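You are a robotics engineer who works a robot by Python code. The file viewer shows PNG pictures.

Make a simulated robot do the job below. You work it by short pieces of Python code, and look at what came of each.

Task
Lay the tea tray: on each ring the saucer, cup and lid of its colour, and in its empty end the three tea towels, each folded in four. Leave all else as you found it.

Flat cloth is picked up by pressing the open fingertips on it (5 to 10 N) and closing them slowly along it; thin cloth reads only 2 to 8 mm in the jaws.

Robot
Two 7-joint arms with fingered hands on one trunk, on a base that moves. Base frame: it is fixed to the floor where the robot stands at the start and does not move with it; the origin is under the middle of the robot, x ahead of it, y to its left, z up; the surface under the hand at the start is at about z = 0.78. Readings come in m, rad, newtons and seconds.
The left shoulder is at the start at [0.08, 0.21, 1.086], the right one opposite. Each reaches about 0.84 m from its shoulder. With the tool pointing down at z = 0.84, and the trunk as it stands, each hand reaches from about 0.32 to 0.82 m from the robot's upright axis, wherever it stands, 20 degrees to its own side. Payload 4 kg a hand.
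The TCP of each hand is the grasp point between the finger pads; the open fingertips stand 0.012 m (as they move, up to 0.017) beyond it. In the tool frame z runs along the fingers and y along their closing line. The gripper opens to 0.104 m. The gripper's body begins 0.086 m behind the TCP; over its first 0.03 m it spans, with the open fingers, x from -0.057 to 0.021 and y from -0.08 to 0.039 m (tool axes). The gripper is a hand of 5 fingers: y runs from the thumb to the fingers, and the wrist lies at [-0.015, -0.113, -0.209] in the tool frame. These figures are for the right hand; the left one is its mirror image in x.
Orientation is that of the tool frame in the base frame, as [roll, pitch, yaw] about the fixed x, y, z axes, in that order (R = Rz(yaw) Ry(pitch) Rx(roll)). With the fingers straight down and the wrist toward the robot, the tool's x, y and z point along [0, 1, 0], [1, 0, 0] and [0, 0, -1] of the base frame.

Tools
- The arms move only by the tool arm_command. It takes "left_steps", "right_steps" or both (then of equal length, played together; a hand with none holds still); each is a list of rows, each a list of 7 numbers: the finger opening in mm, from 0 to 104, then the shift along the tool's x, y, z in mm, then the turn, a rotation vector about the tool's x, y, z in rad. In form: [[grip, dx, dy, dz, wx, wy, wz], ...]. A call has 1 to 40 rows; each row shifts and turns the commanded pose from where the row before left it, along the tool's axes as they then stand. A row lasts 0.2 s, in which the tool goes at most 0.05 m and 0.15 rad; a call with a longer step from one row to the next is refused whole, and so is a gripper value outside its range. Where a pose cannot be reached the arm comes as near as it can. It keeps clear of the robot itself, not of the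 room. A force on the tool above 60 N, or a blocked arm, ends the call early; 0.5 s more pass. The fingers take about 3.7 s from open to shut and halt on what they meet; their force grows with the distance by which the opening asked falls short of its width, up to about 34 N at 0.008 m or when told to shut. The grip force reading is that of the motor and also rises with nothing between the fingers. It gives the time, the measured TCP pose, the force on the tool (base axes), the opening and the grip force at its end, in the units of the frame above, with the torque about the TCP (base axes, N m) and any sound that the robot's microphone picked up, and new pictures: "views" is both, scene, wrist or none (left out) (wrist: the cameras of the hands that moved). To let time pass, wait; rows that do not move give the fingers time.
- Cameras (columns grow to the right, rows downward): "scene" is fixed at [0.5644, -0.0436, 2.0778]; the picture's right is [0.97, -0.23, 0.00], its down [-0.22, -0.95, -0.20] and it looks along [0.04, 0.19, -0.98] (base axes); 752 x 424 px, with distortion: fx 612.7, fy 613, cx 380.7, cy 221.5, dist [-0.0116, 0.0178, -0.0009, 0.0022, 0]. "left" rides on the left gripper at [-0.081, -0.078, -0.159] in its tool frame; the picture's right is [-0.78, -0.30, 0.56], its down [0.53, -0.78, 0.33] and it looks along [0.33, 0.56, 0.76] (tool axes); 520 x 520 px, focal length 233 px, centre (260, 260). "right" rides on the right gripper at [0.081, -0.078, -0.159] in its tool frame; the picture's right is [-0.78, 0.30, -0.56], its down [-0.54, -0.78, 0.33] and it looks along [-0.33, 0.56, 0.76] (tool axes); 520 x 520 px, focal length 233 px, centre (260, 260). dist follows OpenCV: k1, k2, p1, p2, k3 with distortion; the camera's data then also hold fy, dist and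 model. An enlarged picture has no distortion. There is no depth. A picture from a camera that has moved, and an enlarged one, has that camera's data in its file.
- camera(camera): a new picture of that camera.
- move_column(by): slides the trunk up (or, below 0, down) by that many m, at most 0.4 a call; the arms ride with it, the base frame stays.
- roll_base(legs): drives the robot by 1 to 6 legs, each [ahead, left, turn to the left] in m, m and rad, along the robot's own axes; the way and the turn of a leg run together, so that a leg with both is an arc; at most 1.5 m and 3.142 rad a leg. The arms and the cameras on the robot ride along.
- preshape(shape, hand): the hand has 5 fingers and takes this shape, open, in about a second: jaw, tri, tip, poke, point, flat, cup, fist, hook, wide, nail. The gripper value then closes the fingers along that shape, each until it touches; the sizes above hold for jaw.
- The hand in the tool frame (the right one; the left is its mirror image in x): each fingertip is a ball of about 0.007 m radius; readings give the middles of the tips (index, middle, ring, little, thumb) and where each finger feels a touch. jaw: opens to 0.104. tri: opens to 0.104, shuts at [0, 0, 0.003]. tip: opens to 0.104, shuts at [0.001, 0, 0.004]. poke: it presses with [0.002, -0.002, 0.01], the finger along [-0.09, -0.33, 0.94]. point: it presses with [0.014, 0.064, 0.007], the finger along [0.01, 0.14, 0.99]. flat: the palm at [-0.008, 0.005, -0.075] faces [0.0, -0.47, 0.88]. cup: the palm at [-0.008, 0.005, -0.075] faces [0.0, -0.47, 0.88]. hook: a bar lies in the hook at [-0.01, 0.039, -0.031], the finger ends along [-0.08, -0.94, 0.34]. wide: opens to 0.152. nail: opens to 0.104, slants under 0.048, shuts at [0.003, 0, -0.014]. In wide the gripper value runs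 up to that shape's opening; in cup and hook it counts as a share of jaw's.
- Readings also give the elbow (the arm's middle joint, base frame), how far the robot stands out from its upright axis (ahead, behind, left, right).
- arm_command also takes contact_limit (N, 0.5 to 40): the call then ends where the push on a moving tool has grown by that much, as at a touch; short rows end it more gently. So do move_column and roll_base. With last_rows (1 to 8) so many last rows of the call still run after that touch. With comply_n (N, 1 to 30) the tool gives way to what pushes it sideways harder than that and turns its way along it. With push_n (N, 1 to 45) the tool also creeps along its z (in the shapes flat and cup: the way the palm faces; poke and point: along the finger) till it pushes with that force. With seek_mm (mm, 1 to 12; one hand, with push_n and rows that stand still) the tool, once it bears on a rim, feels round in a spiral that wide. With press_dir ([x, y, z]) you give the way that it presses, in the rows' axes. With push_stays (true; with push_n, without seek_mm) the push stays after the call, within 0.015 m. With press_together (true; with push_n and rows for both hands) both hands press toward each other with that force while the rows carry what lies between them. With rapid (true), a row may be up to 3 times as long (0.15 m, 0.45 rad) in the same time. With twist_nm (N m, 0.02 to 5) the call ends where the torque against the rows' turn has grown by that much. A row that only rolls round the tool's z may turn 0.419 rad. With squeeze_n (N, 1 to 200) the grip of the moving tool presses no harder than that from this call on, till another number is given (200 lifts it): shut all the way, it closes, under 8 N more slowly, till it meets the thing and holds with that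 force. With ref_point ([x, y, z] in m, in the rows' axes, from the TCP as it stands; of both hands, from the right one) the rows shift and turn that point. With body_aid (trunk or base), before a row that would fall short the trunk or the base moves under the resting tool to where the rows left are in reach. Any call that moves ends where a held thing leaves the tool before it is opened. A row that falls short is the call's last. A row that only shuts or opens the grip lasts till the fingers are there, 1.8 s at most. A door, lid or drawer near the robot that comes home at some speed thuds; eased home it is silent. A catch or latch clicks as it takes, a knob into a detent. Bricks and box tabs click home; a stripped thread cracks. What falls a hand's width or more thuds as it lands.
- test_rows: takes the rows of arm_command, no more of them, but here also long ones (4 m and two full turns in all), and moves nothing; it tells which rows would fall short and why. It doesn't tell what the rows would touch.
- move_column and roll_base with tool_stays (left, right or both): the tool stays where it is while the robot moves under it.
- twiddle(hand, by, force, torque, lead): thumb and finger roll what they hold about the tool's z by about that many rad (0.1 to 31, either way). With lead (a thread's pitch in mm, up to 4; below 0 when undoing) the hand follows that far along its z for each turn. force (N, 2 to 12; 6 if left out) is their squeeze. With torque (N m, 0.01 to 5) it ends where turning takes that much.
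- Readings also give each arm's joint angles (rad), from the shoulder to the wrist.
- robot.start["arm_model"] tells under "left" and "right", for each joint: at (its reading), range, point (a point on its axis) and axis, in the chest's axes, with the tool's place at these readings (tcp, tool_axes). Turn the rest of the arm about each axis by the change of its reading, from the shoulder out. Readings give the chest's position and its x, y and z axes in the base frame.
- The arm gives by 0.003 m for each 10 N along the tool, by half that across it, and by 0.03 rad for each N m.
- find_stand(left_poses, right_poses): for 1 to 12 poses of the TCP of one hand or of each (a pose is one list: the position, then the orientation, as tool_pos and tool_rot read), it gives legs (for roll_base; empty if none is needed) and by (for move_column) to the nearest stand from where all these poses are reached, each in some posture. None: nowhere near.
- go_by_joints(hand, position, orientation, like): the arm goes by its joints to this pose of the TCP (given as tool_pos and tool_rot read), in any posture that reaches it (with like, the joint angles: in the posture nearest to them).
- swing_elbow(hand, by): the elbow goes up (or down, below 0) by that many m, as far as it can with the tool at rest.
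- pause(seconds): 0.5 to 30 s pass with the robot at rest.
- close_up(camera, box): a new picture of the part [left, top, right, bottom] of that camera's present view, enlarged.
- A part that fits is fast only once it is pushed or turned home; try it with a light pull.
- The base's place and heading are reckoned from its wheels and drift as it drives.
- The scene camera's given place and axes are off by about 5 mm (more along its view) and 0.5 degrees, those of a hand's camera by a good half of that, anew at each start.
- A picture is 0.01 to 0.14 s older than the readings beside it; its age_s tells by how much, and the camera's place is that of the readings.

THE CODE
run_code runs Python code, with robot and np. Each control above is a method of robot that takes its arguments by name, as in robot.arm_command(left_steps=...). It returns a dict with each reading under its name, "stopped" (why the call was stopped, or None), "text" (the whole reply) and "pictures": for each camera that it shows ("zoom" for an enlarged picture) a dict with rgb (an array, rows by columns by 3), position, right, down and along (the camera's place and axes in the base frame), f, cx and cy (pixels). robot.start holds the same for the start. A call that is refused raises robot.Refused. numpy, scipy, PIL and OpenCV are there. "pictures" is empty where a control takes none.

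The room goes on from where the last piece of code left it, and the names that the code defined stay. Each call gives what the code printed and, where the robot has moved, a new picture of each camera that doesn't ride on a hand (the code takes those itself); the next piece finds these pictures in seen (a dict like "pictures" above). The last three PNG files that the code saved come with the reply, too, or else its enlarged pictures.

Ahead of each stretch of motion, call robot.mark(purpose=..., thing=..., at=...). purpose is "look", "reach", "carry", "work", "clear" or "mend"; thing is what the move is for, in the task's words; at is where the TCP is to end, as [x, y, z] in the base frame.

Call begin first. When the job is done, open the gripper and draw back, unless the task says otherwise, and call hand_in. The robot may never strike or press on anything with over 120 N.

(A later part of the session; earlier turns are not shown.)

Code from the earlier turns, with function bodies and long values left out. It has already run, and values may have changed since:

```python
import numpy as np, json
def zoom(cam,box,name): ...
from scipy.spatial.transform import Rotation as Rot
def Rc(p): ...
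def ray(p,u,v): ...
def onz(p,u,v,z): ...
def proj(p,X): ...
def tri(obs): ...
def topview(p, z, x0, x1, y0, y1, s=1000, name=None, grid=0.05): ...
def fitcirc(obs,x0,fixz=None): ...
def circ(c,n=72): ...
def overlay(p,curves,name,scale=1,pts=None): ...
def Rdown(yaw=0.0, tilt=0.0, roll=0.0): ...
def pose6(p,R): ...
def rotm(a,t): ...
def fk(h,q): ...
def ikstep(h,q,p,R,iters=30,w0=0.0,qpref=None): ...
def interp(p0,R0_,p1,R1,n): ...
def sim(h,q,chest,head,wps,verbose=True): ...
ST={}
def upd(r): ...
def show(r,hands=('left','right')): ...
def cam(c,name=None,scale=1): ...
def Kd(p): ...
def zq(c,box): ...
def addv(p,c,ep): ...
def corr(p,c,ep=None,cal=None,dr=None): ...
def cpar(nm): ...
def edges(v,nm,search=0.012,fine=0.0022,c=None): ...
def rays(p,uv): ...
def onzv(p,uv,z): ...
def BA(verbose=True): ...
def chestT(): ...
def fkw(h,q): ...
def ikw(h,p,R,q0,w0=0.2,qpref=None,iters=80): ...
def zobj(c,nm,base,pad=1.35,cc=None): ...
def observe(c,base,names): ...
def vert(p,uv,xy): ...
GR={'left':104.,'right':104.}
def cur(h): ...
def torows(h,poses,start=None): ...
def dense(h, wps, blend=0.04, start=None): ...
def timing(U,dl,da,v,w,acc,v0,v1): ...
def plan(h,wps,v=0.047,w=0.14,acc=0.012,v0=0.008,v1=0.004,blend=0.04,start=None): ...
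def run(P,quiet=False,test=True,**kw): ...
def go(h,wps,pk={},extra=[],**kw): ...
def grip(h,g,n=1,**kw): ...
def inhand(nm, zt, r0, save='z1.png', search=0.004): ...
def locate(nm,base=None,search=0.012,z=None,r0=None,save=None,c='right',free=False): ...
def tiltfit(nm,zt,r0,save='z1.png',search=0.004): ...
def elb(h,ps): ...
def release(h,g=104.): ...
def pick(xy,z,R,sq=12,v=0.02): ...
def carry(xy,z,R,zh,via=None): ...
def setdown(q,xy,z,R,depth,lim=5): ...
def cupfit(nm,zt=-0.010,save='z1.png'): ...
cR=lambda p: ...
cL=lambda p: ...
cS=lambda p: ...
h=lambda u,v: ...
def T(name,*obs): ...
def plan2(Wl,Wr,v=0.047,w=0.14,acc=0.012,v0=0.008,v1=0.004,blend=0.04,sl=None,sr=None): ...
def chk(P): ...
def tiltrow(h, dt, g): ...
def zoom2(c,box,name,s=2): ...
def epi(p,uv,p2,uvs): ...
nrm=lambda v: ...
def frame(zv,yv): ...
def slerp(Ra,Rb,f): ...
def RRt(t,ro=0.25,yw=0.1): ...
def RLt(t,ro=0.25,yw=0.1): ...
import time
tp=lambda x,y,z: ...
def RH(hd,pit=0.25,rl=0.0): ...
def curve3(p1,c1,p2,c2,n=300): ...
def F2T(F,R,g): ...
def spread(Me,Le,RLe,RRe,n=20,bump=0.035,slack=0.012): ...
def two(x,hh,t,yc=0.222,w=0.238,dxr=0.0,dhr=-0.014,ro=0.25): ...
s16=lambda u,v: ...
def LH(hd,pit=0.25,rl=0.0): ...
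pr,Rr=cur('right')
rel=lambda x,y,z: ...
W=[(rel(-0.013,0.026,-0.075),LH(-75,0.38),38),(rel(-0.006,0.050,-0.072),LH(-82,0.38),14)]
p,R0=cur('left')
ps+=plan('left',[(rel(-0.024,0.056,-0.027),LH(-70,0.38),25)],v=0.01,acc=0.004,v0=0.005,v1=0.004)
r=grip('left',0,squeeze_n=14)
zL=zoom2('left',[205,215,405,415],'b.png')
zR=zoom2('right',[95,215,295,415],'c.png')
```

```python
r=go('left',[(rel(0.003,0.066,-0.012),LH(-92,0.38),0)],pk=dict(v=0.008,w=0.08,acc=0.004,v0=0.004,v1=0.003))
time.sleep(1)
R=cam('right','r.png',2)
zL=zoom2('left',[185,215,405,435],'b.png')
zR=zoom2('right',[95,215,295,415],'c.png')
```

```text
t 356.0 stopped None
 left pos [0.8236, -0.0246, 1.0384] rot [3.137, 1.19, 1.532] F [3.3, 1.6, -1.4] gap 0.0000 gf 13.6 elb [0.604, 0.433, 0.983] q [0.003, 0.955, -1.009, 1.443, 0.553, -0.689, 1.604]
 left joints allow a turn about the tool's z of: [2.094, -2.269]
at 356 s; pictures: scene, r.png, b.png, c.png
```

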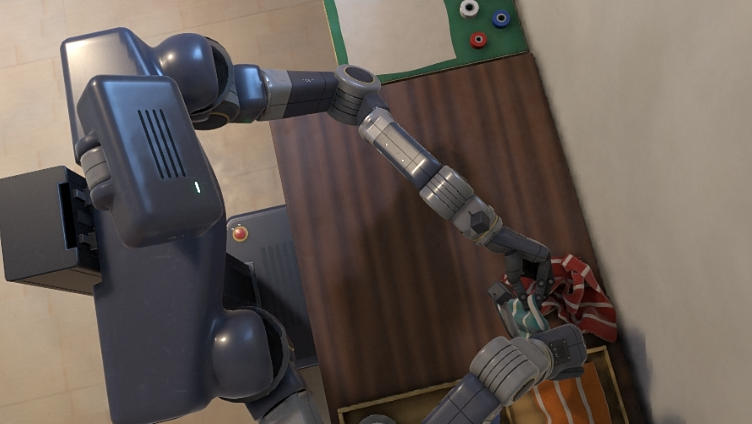

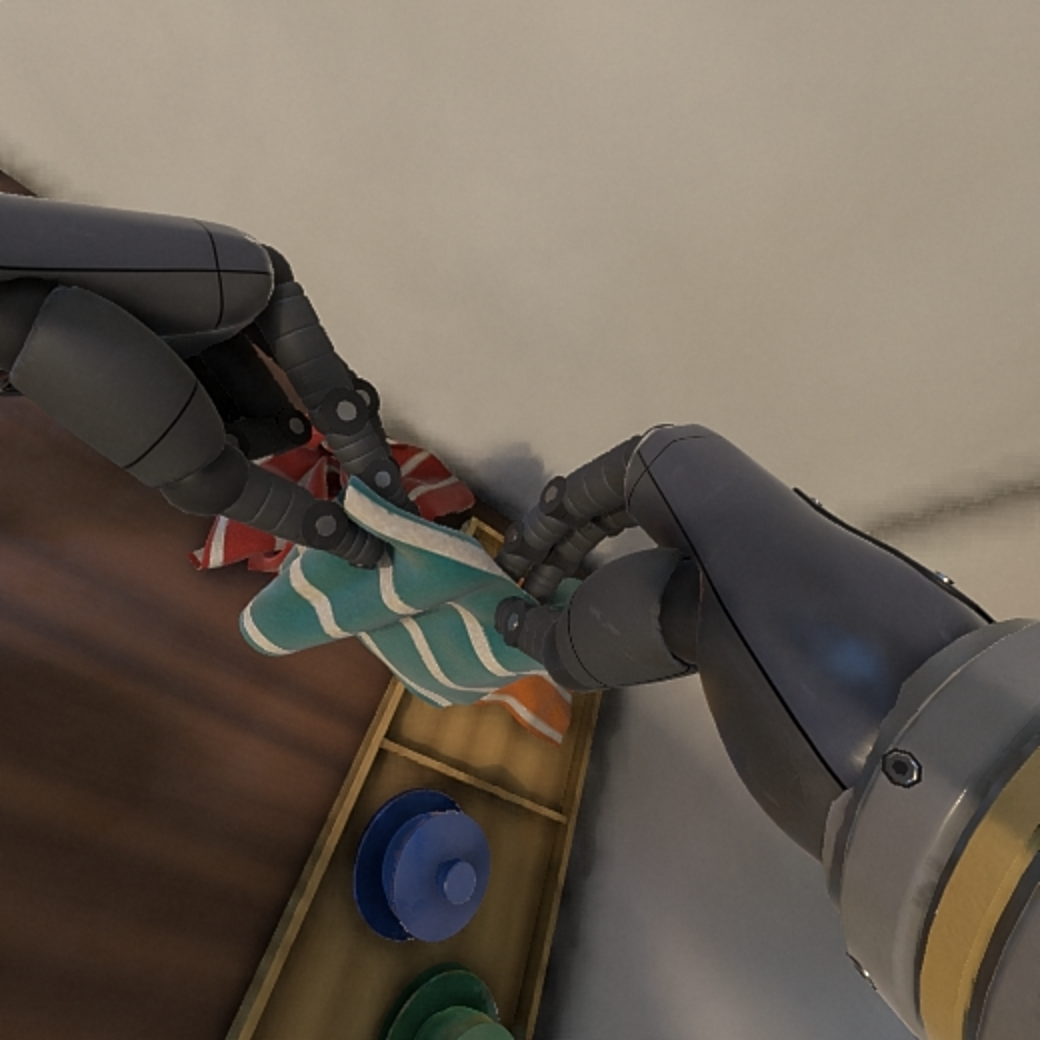

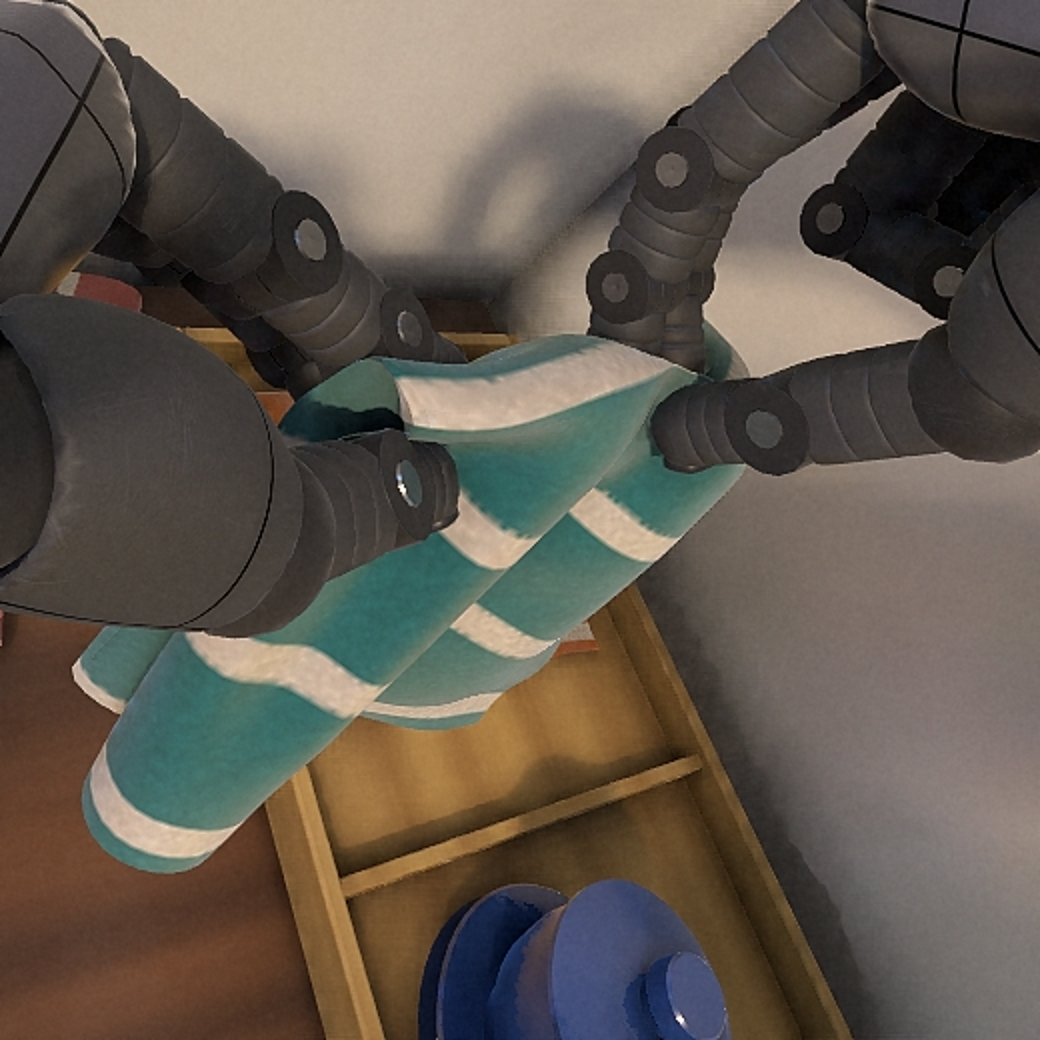

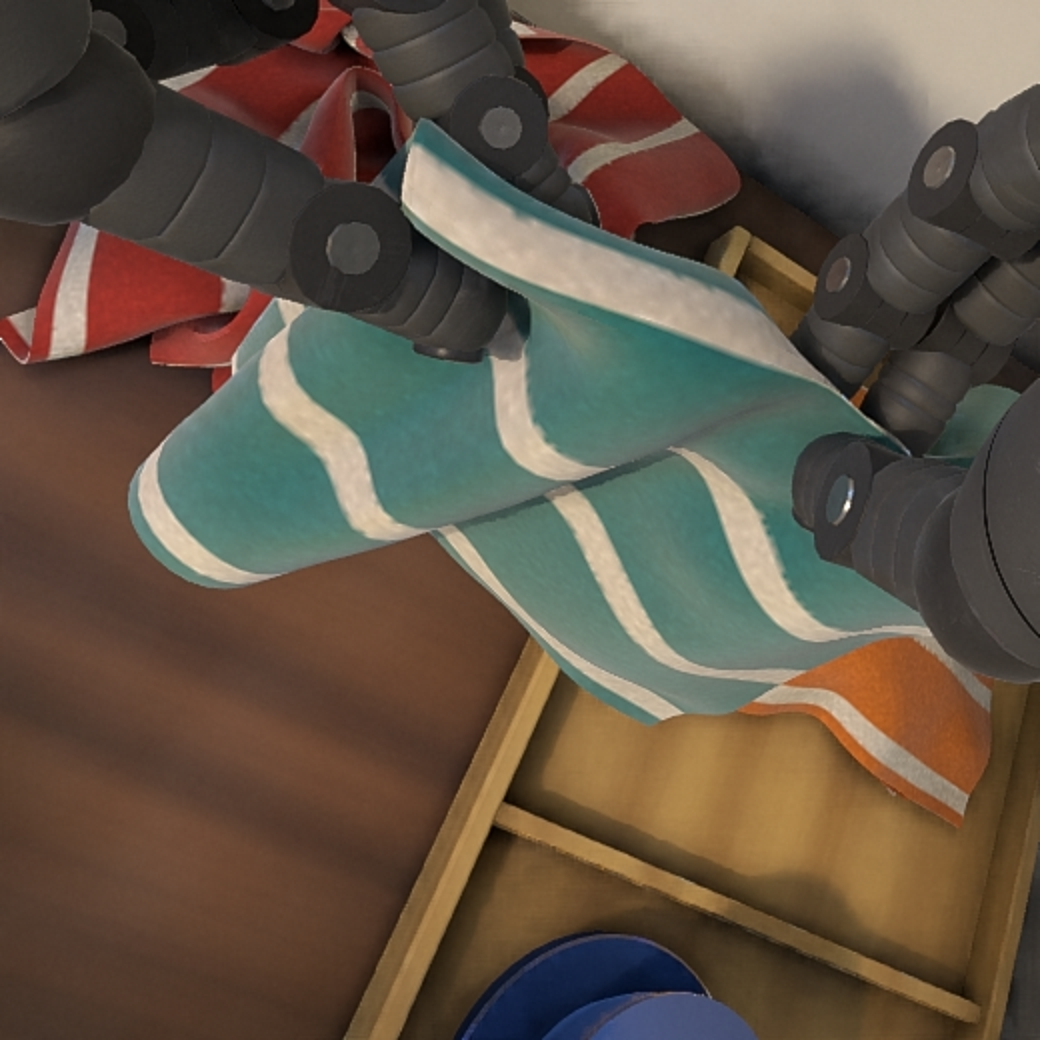

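```python
for nm,a_,b_ in (('S',(381,357),(425,118)),('s3 a',(394,376),(412,141)),('s3 b',(403,424),(402,205)),('tube low',(170,872),(212,588)),('fh low left',(73,672),(232,368)),('B corner',(478,723),(650,724)),('s4 apex',(500,568),(580,479)),('s5 apex',(350,715),(395,540)),('s5 left',(188,640),(262,375)),('s6 left',(92,790),(138,490))):
    X=T(nm,(zL,h(*a_)),(zR,h(*b_)));print('   rel',(X-pr).round(3))
for z in (0.925,):
    print([(onz(zR,*h(*q),z)-pr).round(3) for q in ((160,440),(128,500),(160,560),(215,588),(280,575),(435,532),(520,630),(650,724))])
    print([(onz(zL,*h(*q),z)-pr).round(3) for q in ((100,760),(82,805),(120,858),(170,872),(235,830),(365,715),(430,728),(478,723),(73,672),(120,712))])
```

```text
S [ 0.8264 -0.0137  1.0578] [0.0003, 0.0003]
   rel [0.006 0.076 0.008]
s3 a [ 0.8222 -0.014   1.0586] [0.0005, 0.0005]
   rel [0.001 0.076 0.008]
s3 b [ 0.8167 -0.0175  1.0527] [0.0008, 0.0008]
   rel [-0.004  0.073  0.002]
tube low [ 0.7838 -0.0332  0.9109] [0.0001, 0.0001]
   rel [-0.037  0.057 -0.139]
fh low left [ 0.8236 -0.0115  0.929 ] [0.0019, 0.0019]
   rel [ 0.003  0.079 -0.121]
B corner [ 0.7981 -0.1428  0.9026] [0.0002, 0.0002]
   rel [-0.023 -0.053 -0.148]
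s4 apex [ 0.8077 -0.0677  1.011 ] [0.001, 0.001]
   rel [-0.013  0.023 -0.039]
s5 apex [ 0.7958 -0.0525  0.9679] [0.0005, 0.0005]
   rel [-0.025  0.038 -0.082]
s5 left [ 0.8125 -0.0164  0.9734] [0.0021, 0.0021]
   rel [-0.008  0.074 -0.077]
s6 left [ 0.796  -0.0099  0.9311] [0.0044, 0.0044]
   rel [-0.025  0.08  -0.119]
[array([-0.018,  0.082, -0.125]), array([-0.031,  0.081, -0.125]), array([-0.038,  0.069, -0.125]), array([-0.039,  0.057, -0.125]), array([-0.031,  0.048, -0.125]), array([-0.009,  0.023, -0.125]), array([-0.02 , -0.004, -0.125]), array([-0.027, -0.043, -0.125])]
[array([-0.014,  0.074, -0.125]), array([-0.021,  0.08 , -0.125]), array([-0.033,  0.074, -0.125]), array([-0.039,  0.064, -0.125]), array([-0.034,  0.046, -0.125]), array([-0.018,  0.002, -0.125]), array([-0.025, -0.016, -0.125]), array([-0.026, -0.033, -0.125]), array([ 0.006,  0.077, -0.125]), array([-0.005,  0.068, -0.125])]
at 356 s; pictures: none, as the robot has not moved
```

```python
pl,Rl=cur('left');off=pl-pr
def both(x,y,z,t,hd=-92,pit=0.38,g=0):
    Rt=Rot.from_euler('y',-t).as_matrix();p=np.array([x,y,z])
    return (p+Rt@off,Rt@LH(hd,pit),g),(p,Rdown(0,t),0)
for hd in (-92,-80):
  for end in ((0.874,0.911,-0.12),(0.90,0.884,-0.17)):
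    Ws=[both(0.83,-0.225,0.985,-0.03,hd),both(0.834,-0.242,0.94,-0.08,hd),both(end[0],-0.242,end[1],end[2],hd)]
    P=plan2([w[0] for w in Ws],[w[1] for w in Ws],v=0.02,acc=0.006,blend=0.02)
    t=robot.test_rows(**{k+'_steps':torows(k,ps) for k,ps in P.items()})['text'];print(hd,end,len(P['left']),t[:600]);elb('left',P['left'])
print(ST['trunk travel left (down, up)'])
```

```text
-92 (0.874, 0.911, -0.12) 14 every row is in reach
left fingertips at the last pose, as now bent (base frame): [[0.879, -0.184, 0.907], [0.88, -0.179, 0.889], [0.873, -0.106, 0.901], [0.871, -0.097, 0.892], [0.864, -0.18, 0.899]]
right fingertips at the last pose, as now bent (base frame): [[0.883, -0.232, 0.906], [0.884, -0.249, 0.905], [0.878, -0.266, 0.975], [0.876, -0.278, 0.98], [0.868, -0.242, 0.909]]
left elbow y 0.25..0.42 zmin 0.98 end [0.59 0.25 1.04] [-0.67  1.19 -1.    0.2   1.78 -0.15  0.56] err 0.000
-92 (0.9, 0.884, -0.17) 16 left hand would fall short: row 14, 15, 16 (row 14: joint 4 at its end (1 is at the shoulder); short by 0.01 m and 0.017 rad; the last pose is in reach with the trunk moved by -0.1 m; with body_aid the robot looks for a place from which the rows are in reach)
left fingertips at the last pose, as now bent (base frame): [[0.905, -0.184, 0.879], [0.905, -0.179, 0.862], [0.899, -0.106, 0.874], [0.896, -0.097, 0.865], [0.89, -0.18, 0.873]]
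right fingertips at the last pose, as now bent (base frame): [[0.909, -0.232, 0.878], [0.91, -0.249, 0.877], [0.907, -0.266, 0.948], [0.906, -0.278, 0.953], [0.8
left elbow y 0.22..0.42 zmin 0.98 end [0.58 0.23 1.05] [-0.73  1.25 -0.51  0.05  2.09 -0.23 -0.19] err 0.079
-80 (0.874, 0.911, -0.12) 14 every row is in reach
left fingertips at the last pose, as now bent (base frame): [[0.881, -0.184, 0.907], [0.88, -0.177, 0.889], [0.858, -0.108, 0.903], [0.855, -0.099, 0.894], [0.865, -0.182, 0.899]]
right fingertips at the last pose, as now bent (base frame): [[0.883, -0.232, 0.906], [0.884, -0.249, 0.905], [0.878, -0.266, 0.975], [0.876, -0.278, 0.98], [0.868, -0.242, 0.909]]
left elbow y 0.25..0.42 zmin 0.98 end [0.58 0.25 1.02] [-0.71  1.12 -0.77  0.36 -0.07 -0.29  2.24] err 0.000
-80 (0.9, 0.884, -0.17) 16 left hand would fall short: row 15, 16 (row 15: joint 4 at its end (1 is at the shoulder); short by 0.009 m and 0.0 rad; the last pose is in reach with the trunk moved by -0.05 m; with body_aid the robot looks for a place from which the rows are in reach)
left fingertips at the last pose, as now bent (base frame): [[0.907, -0.184, 0.879], [0.906, -0.177, 0.862], [0.884, -0.108, 0.876], [0.88, -0.099, 0.868], [0.891, -0.182, 0.873]]
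right fingertips at the last pose, as now bent (base frame): [[0.909, -0.232, 0.878], [0.91, -0.249, 0.877], [0.907, -0.266, 0.948], [0.906, -0.278, 0.953], [0.894,
left elbow y 0.21..0.42 zmin 0.98 end [0.56 0.21 1.06] [-0.78  1.27  0.4   0.05 -1.33 -0.06  2.39] err 0.089
[-0.54, 0.3]
at 356 s; pictures: scene
```

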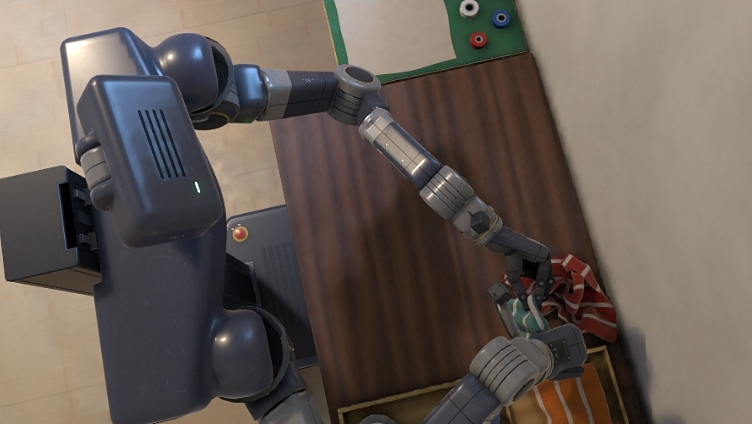

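```python
robot.mark(purpose='carry',thing='teal tea towel',at=[0.948,-0.242,0.832])
Ws=[both(0.835,-0.228,0.995,-0.03,-88),both(0.841,-0.242,0.946,-0.07,-86),both(0.879,-0.242,0.909,-0.12,-85)]
P=plan2([w[0] for w in Ws],[w[1] for w in Ws],v=0.018,acc=0.005,v0=0.006,blend=0.02);chk(P)
r=run(P)
time.sleep(1)
R=cam('right','r.png',2)
zL=zoom2('left',[175,215,405,445],'b.png')
zR=zoom2('right',[95,215,315,435],'c.png')
```

```text
16 rows: every row is in reach
left elbow y 0.25..0.43 zmin 0.98 end [0.59 0.25 1.03] [-0.69  1.16 -0.9   0.26  0.45 -0.15  1.83] err 0.000
right elbow y -0.30..-0.28 zmin 1.13 end [ 0.49 -0.28  1.13] [ 1.09  1.46 -1.52  1.1   1.44 -1.04  0.02] err 0.000
t 359.8 stopped None
 left pos [0.8818, -0.1773, 0.8968] rot [-2.833, 1.164, 1.941] F [2.8, 1.6, 0.2] gap 0.0000 gf 14.1 elb [0.5839, 0.253, 1.036] q [-0.698, 1.168, -0.89, 0.248, 0.473, -0.148, 1.799]
 right pos [0.8792, -0.2413, 0.908] rot [-3.026, -0.005, 1.574] F [0.0, 0.0, 0.2] gap 0.0051 gf 10.7 elb [0.488, -0.279, 1.127] q [1.096, 1.445, -1.501, 1.11, 1.424, -1.045, 0.014]
 left joints allow a turn about the tool's z of: [0.349, -0.349]
 right joints allow a turn about the tool's z of: [2.094, -1.047]
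at 360 s; pictures: scene, r.png, b.png, c.png
```

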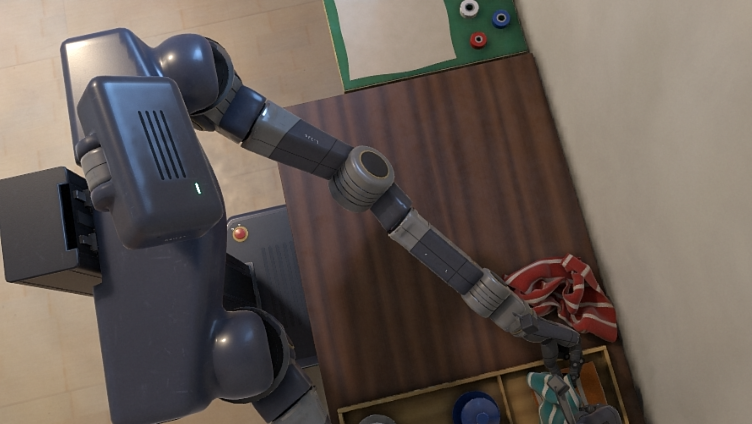

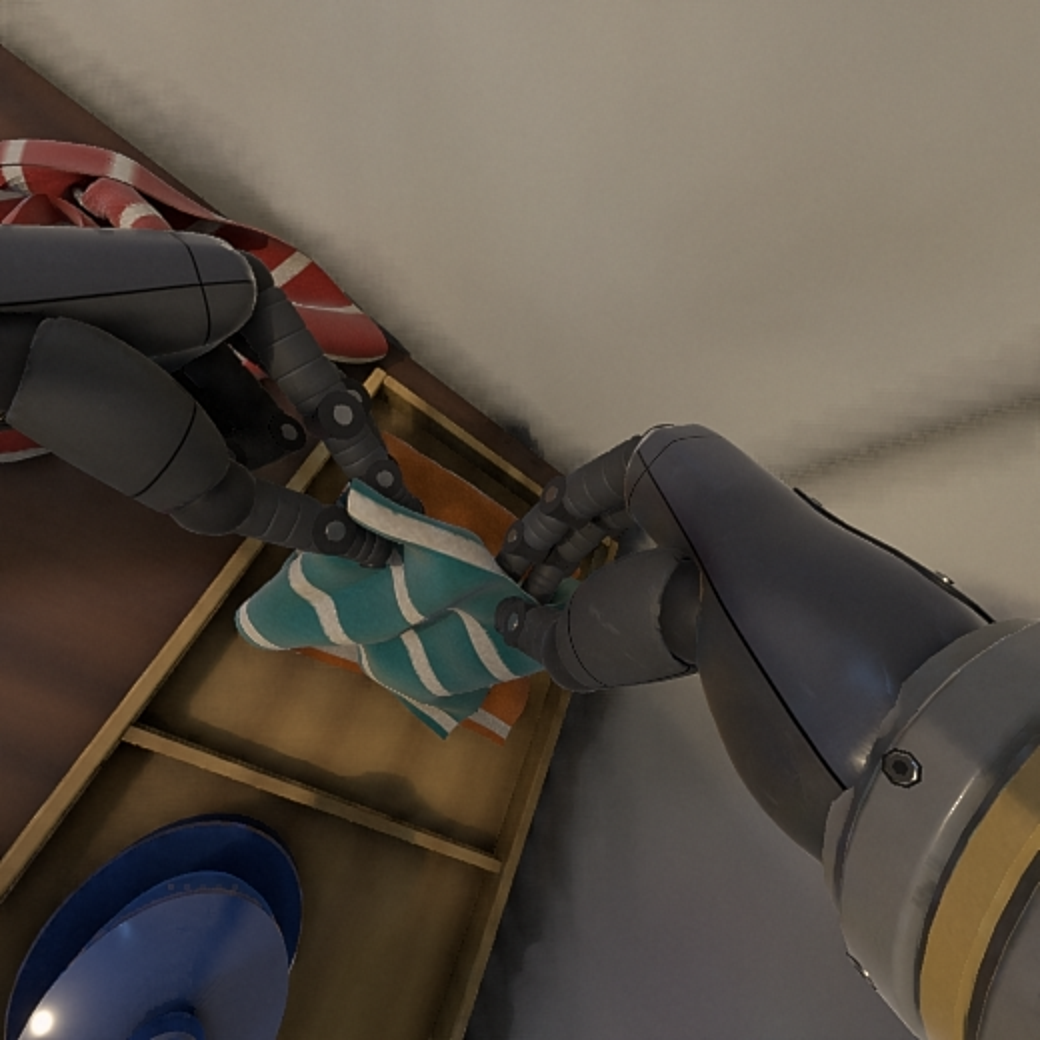

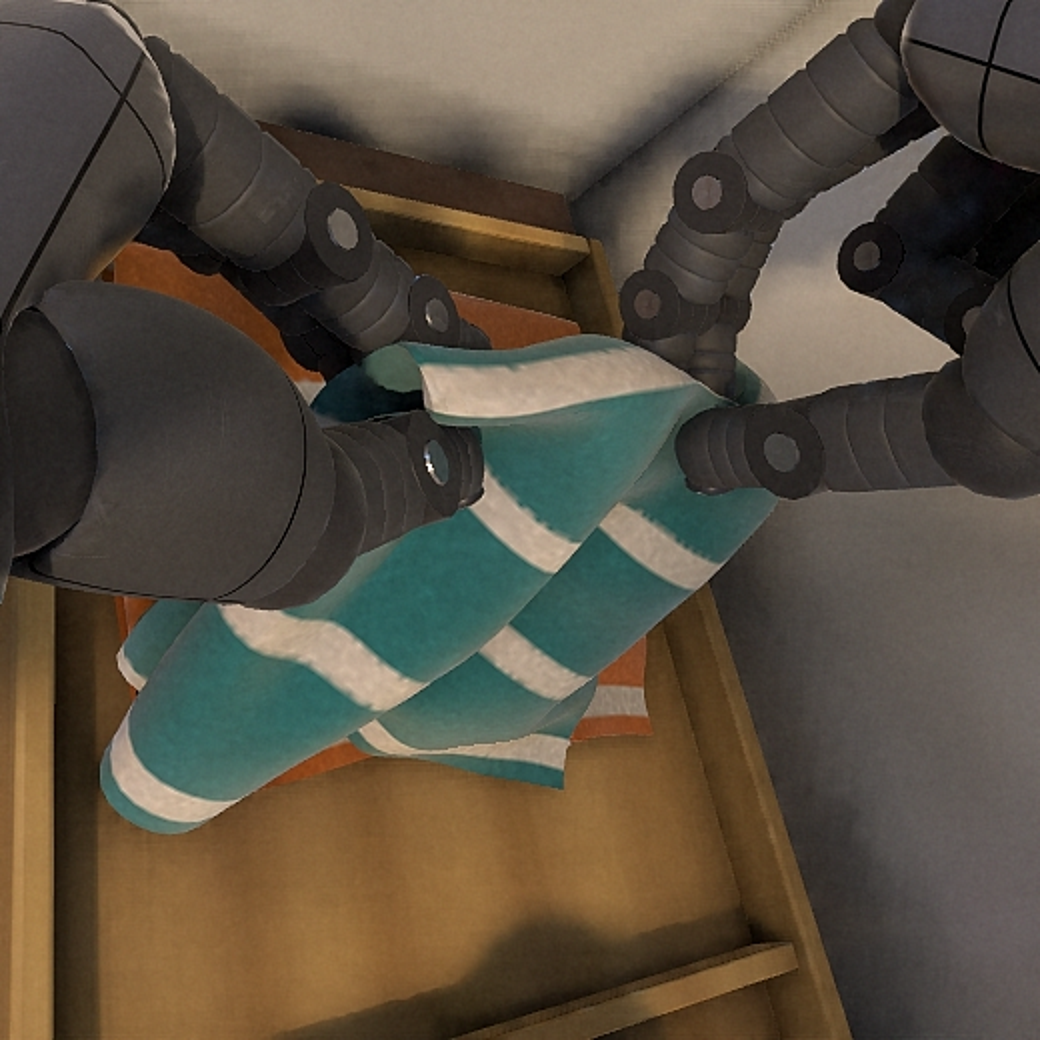

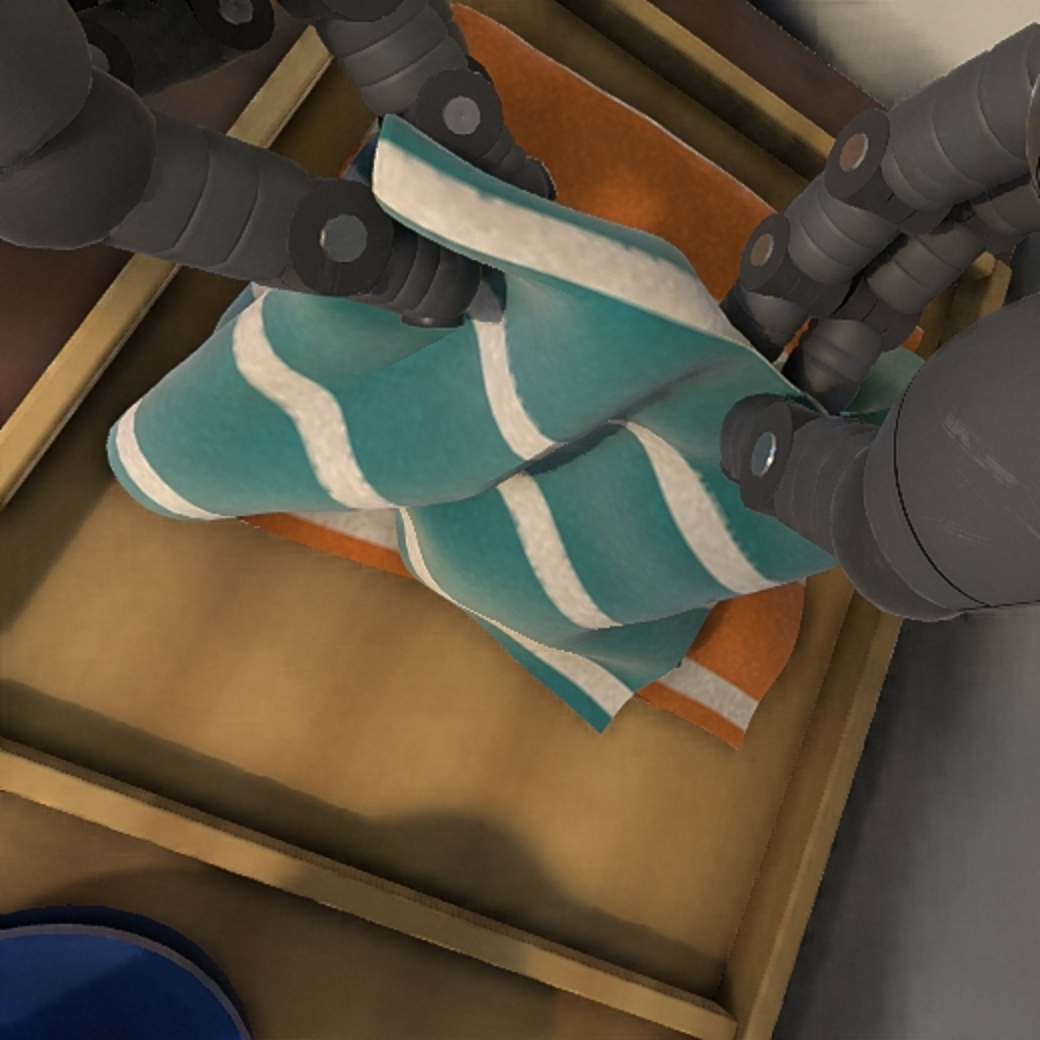

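```python
pl,Rl=cur('left');p,R0=cur('right')
Lp=[(pl,Rl,g) for g in (12,22,22,22)];GR['left']=22
Lp+=plan('left',[(pl-0.04*Rl[:,2],Rl,22),(pl+[-0.045,0.11,0.05],LH(-75,0.55),24)],v=0.016,acc=0.006,v0=0.008,blend=0.015);GR['left']=0
Rp=[(p,R0,0)]*6+plan('right',[((0.908,-0.242,0.878),Rdown(0,-0.18),0),((0.950,-0.242,0.834),Rdown(0,-0.27),0)],v=0.013,acc=0.005,v0=0.005,v1=0.004,blend=0.012)
n=max(len(Lp),len(Rp));P={'left':Lp+[Lp[-1]]*(n-len(Lp)),'right':Rp+[Rp[-1]]*(n-len(Rp))};chk(P)
r=run(P)
time.sleep(1)
L=cam('left','l.png',2)
zR=zoom2('right',[95,215,335,455],'c.png')
zS=zoom2('scene',[460,300,640,424],'a.png',2)
```

```text
15 rows: every row is in reach
left elbow y 0.25..0.35 zmin 0.96 end [0.58 0.35 0.96] [-0.34  0.85 -0.87  1.23 -0.08 -0.87  1.99] err 0.000
right elbow y -0.28..-0.19 zmin 1.11 end [ 0.61 -0.19  1.11] [ 0.57  1.39 -1.45  0.25  1.54 -1.07 -0.35] err 0.000
t 364.4 stopped None
 left pos [0.8351, -0.0668, 0.9467] rot [-3.138, 1.023, 1.839] F [3.1, 0.1, 1.3] gap 0.0246 gf 0.0 elb [0.576, 0.356, 0.959] q [-0.346, 0.853, -0.88, 1.232, -0.087, -0.887, 2.009]
 right pos [0.9505, -0.2429, 0.8335] rot [-2.866, 0.003, 1.568] F [0.2, 0.5, -1.2] gap 0.0051 gf 11.1 elb [0.607, -0.18, 1.109] q [0.567, 1.389, -1.44, 0.239, 1.529, -1.072, -0.363]
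 left joints allow a turn about the tool's z of: [2.618, -2.269]
 right joints allow a turn about the tool's z of: [1.047, 0.0]
at 364 s; pictures: scene, l.png, c.png, a.png
```

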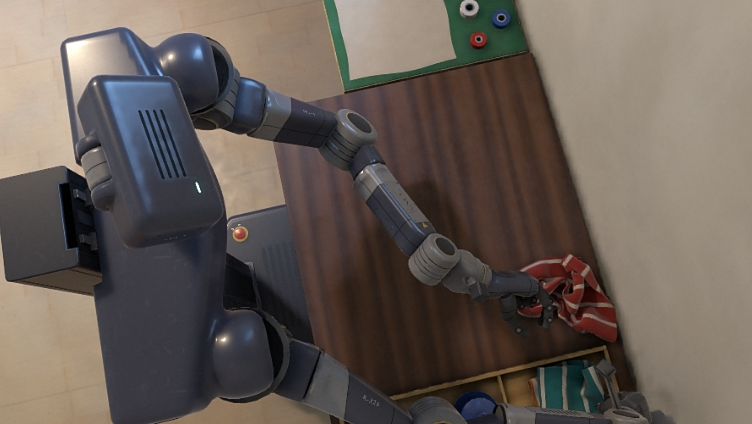

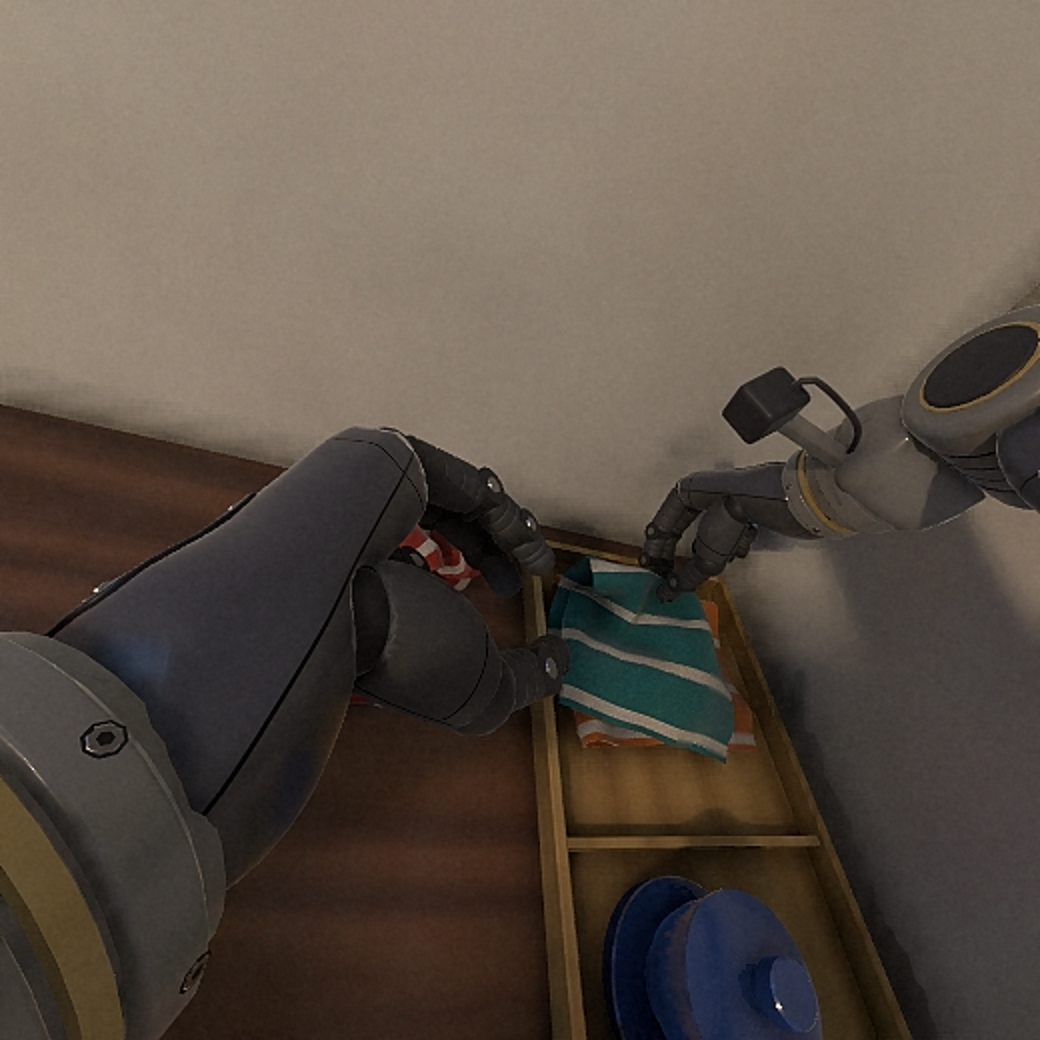

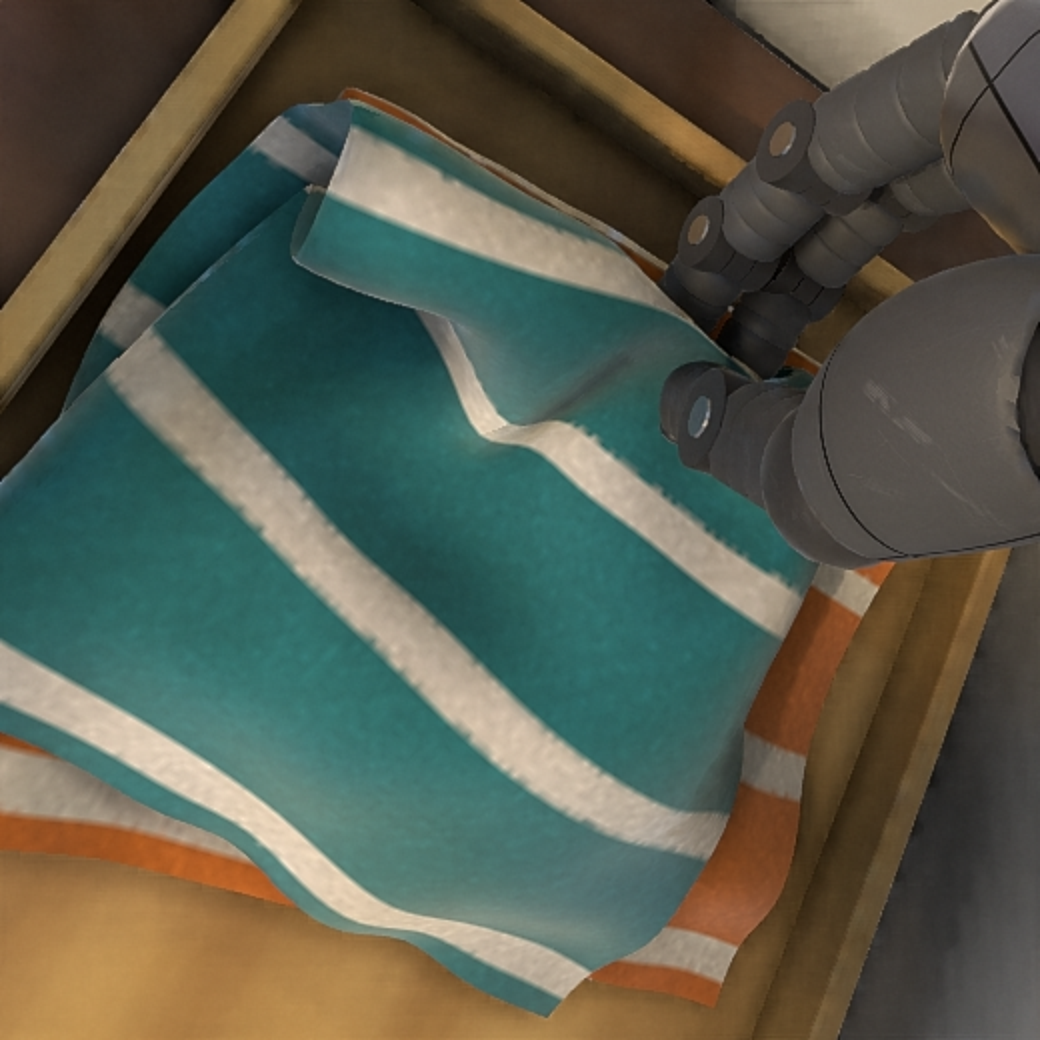

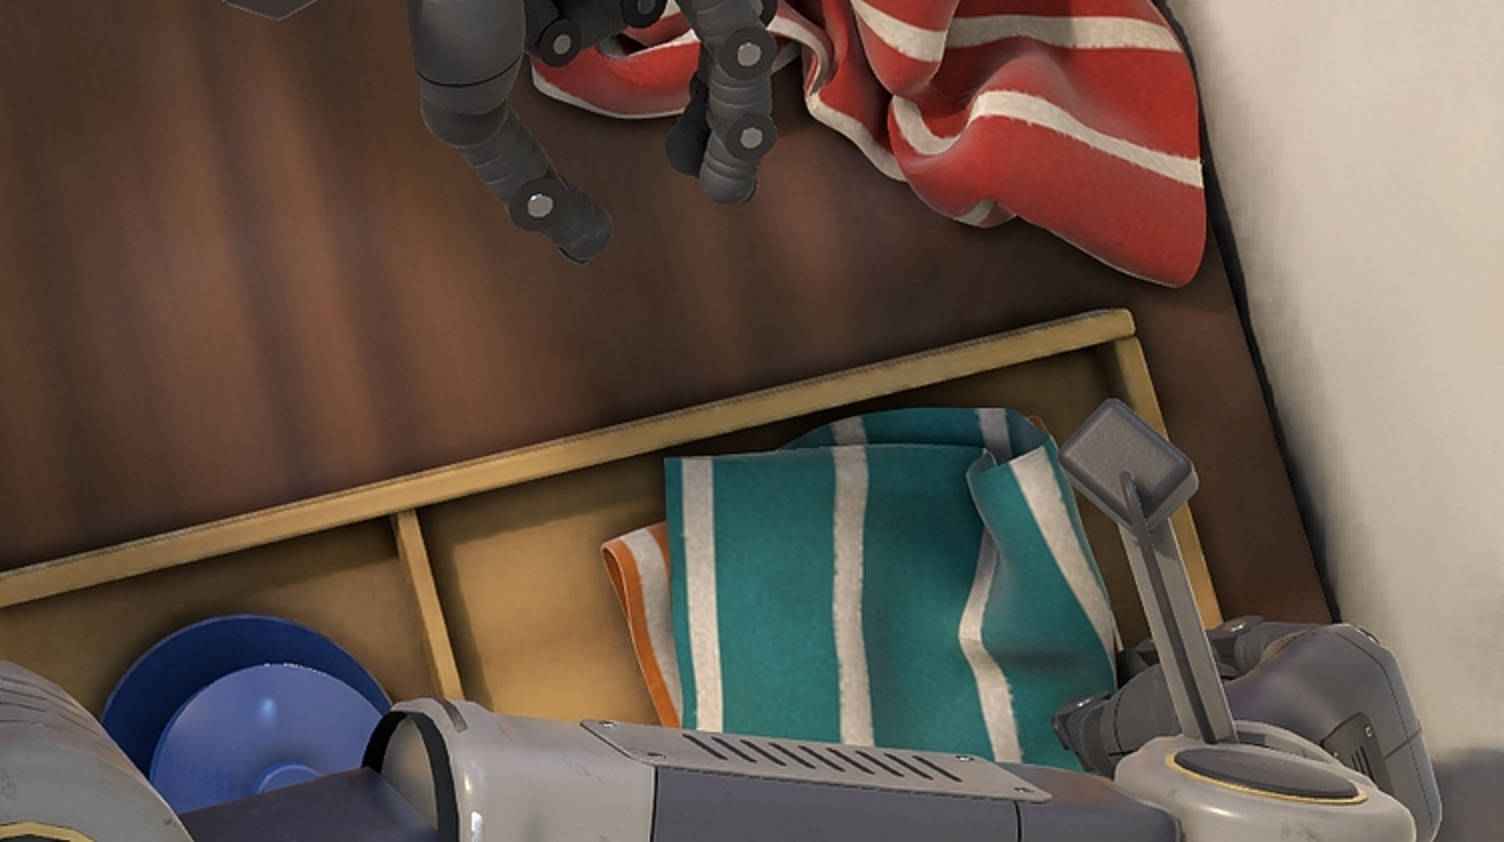

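```python
zL=zoom2('left',[265,265,385,385],'b.png')
for nm,a_,b_ in (('top near-right',None,None),):pass
print(ST['right_fingertips'])
```

```text
[[0.0092, 0.0094, 0.003], [-0.008, 0.0111, 0.0037], [-0.0254, -0.0039, -0.0653], [-0.0365, -0.0061, -0.0709], [-0.0017, -0.0056, 0.0021]]
at 364 s; pictures: b.png
```

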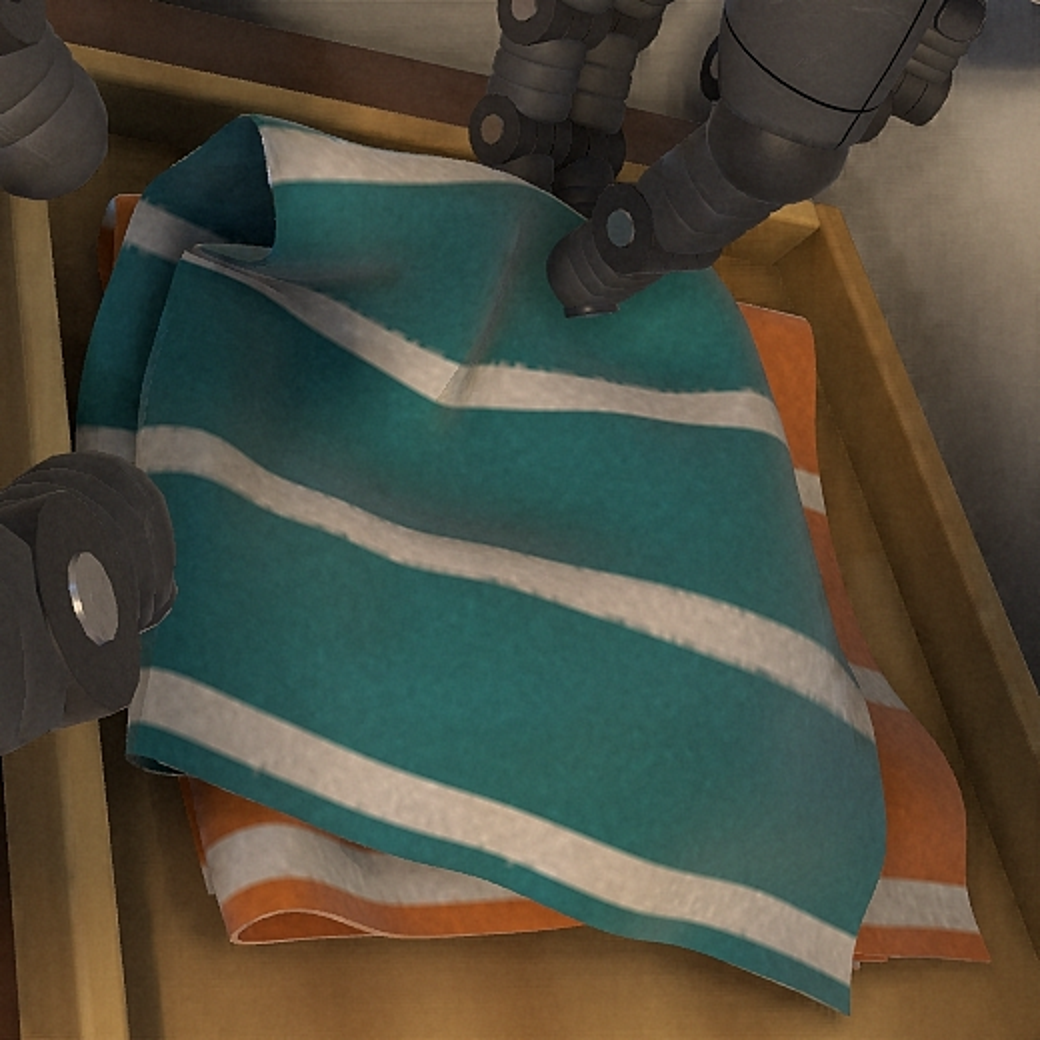

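```python
robot.mark(purpose='clear',thing='teal tea towel',at=[0.945,-0.225,0.88])
p,R0=cur('right');p1=np.array([0.949,-0.242,0.829]);R1=Rdown(-0.04,-0.27)
ps=[((p+p1)/2,slerp(R0,R1,.5),0),(p1,R1,14),(p1,R1,24),(p1,R1,26),(p1,R1,26)];GR['right']=26
ps+=plan('right',[((0.968,-0.238,0.838),Rdown(-0.1,-0.12),26),((0.962,-0.232,0.865),Rdown(-0.1,-0.03),26),((0.94,-0.22,0.89),Rdown(-0.1,0.0),26)],v=0.012,w=0.08,acc=0.005,v0=0.005,v1=0.004,blend=0.01,start=(p1,R1));GR['right']=0
chk({'right':ps})
r=run({'right':ps})
time.sleep(1)
zL=zoom2('left',[265,265,385,385],'b.png')
zR=zoom2('right',[125,255,385,515],'c.png')
zS=zoom2('scene',[460,300,640,424],'a.png',2)
```

```text
14 rows: every row is in reach
right elbow y -0.26..-0.18 zmin 1.10 end [ 0.53 -0.26  1.12] [ 0.95  1.42 -1.56  1.    1.31 -0.86  0.21] err 0.000
t 368.0 stopped None
 right pos [0.9388, -0.2194, 0.8896] rot [-3.138, 0.002, 1.471] F [-0.2, 1.3, 0.7] gap 0.0252 gf 0.1 elb [0.525, -0.259, 1.123] q [0.955, 1.429, -1.574, 1.007, 1.321, -0.859, 0.215]
 right joints allow a turn about the tool's z of: [1.745, -0.873]
at 368 s; pictures: scene, b.png, c.png, a.png
```

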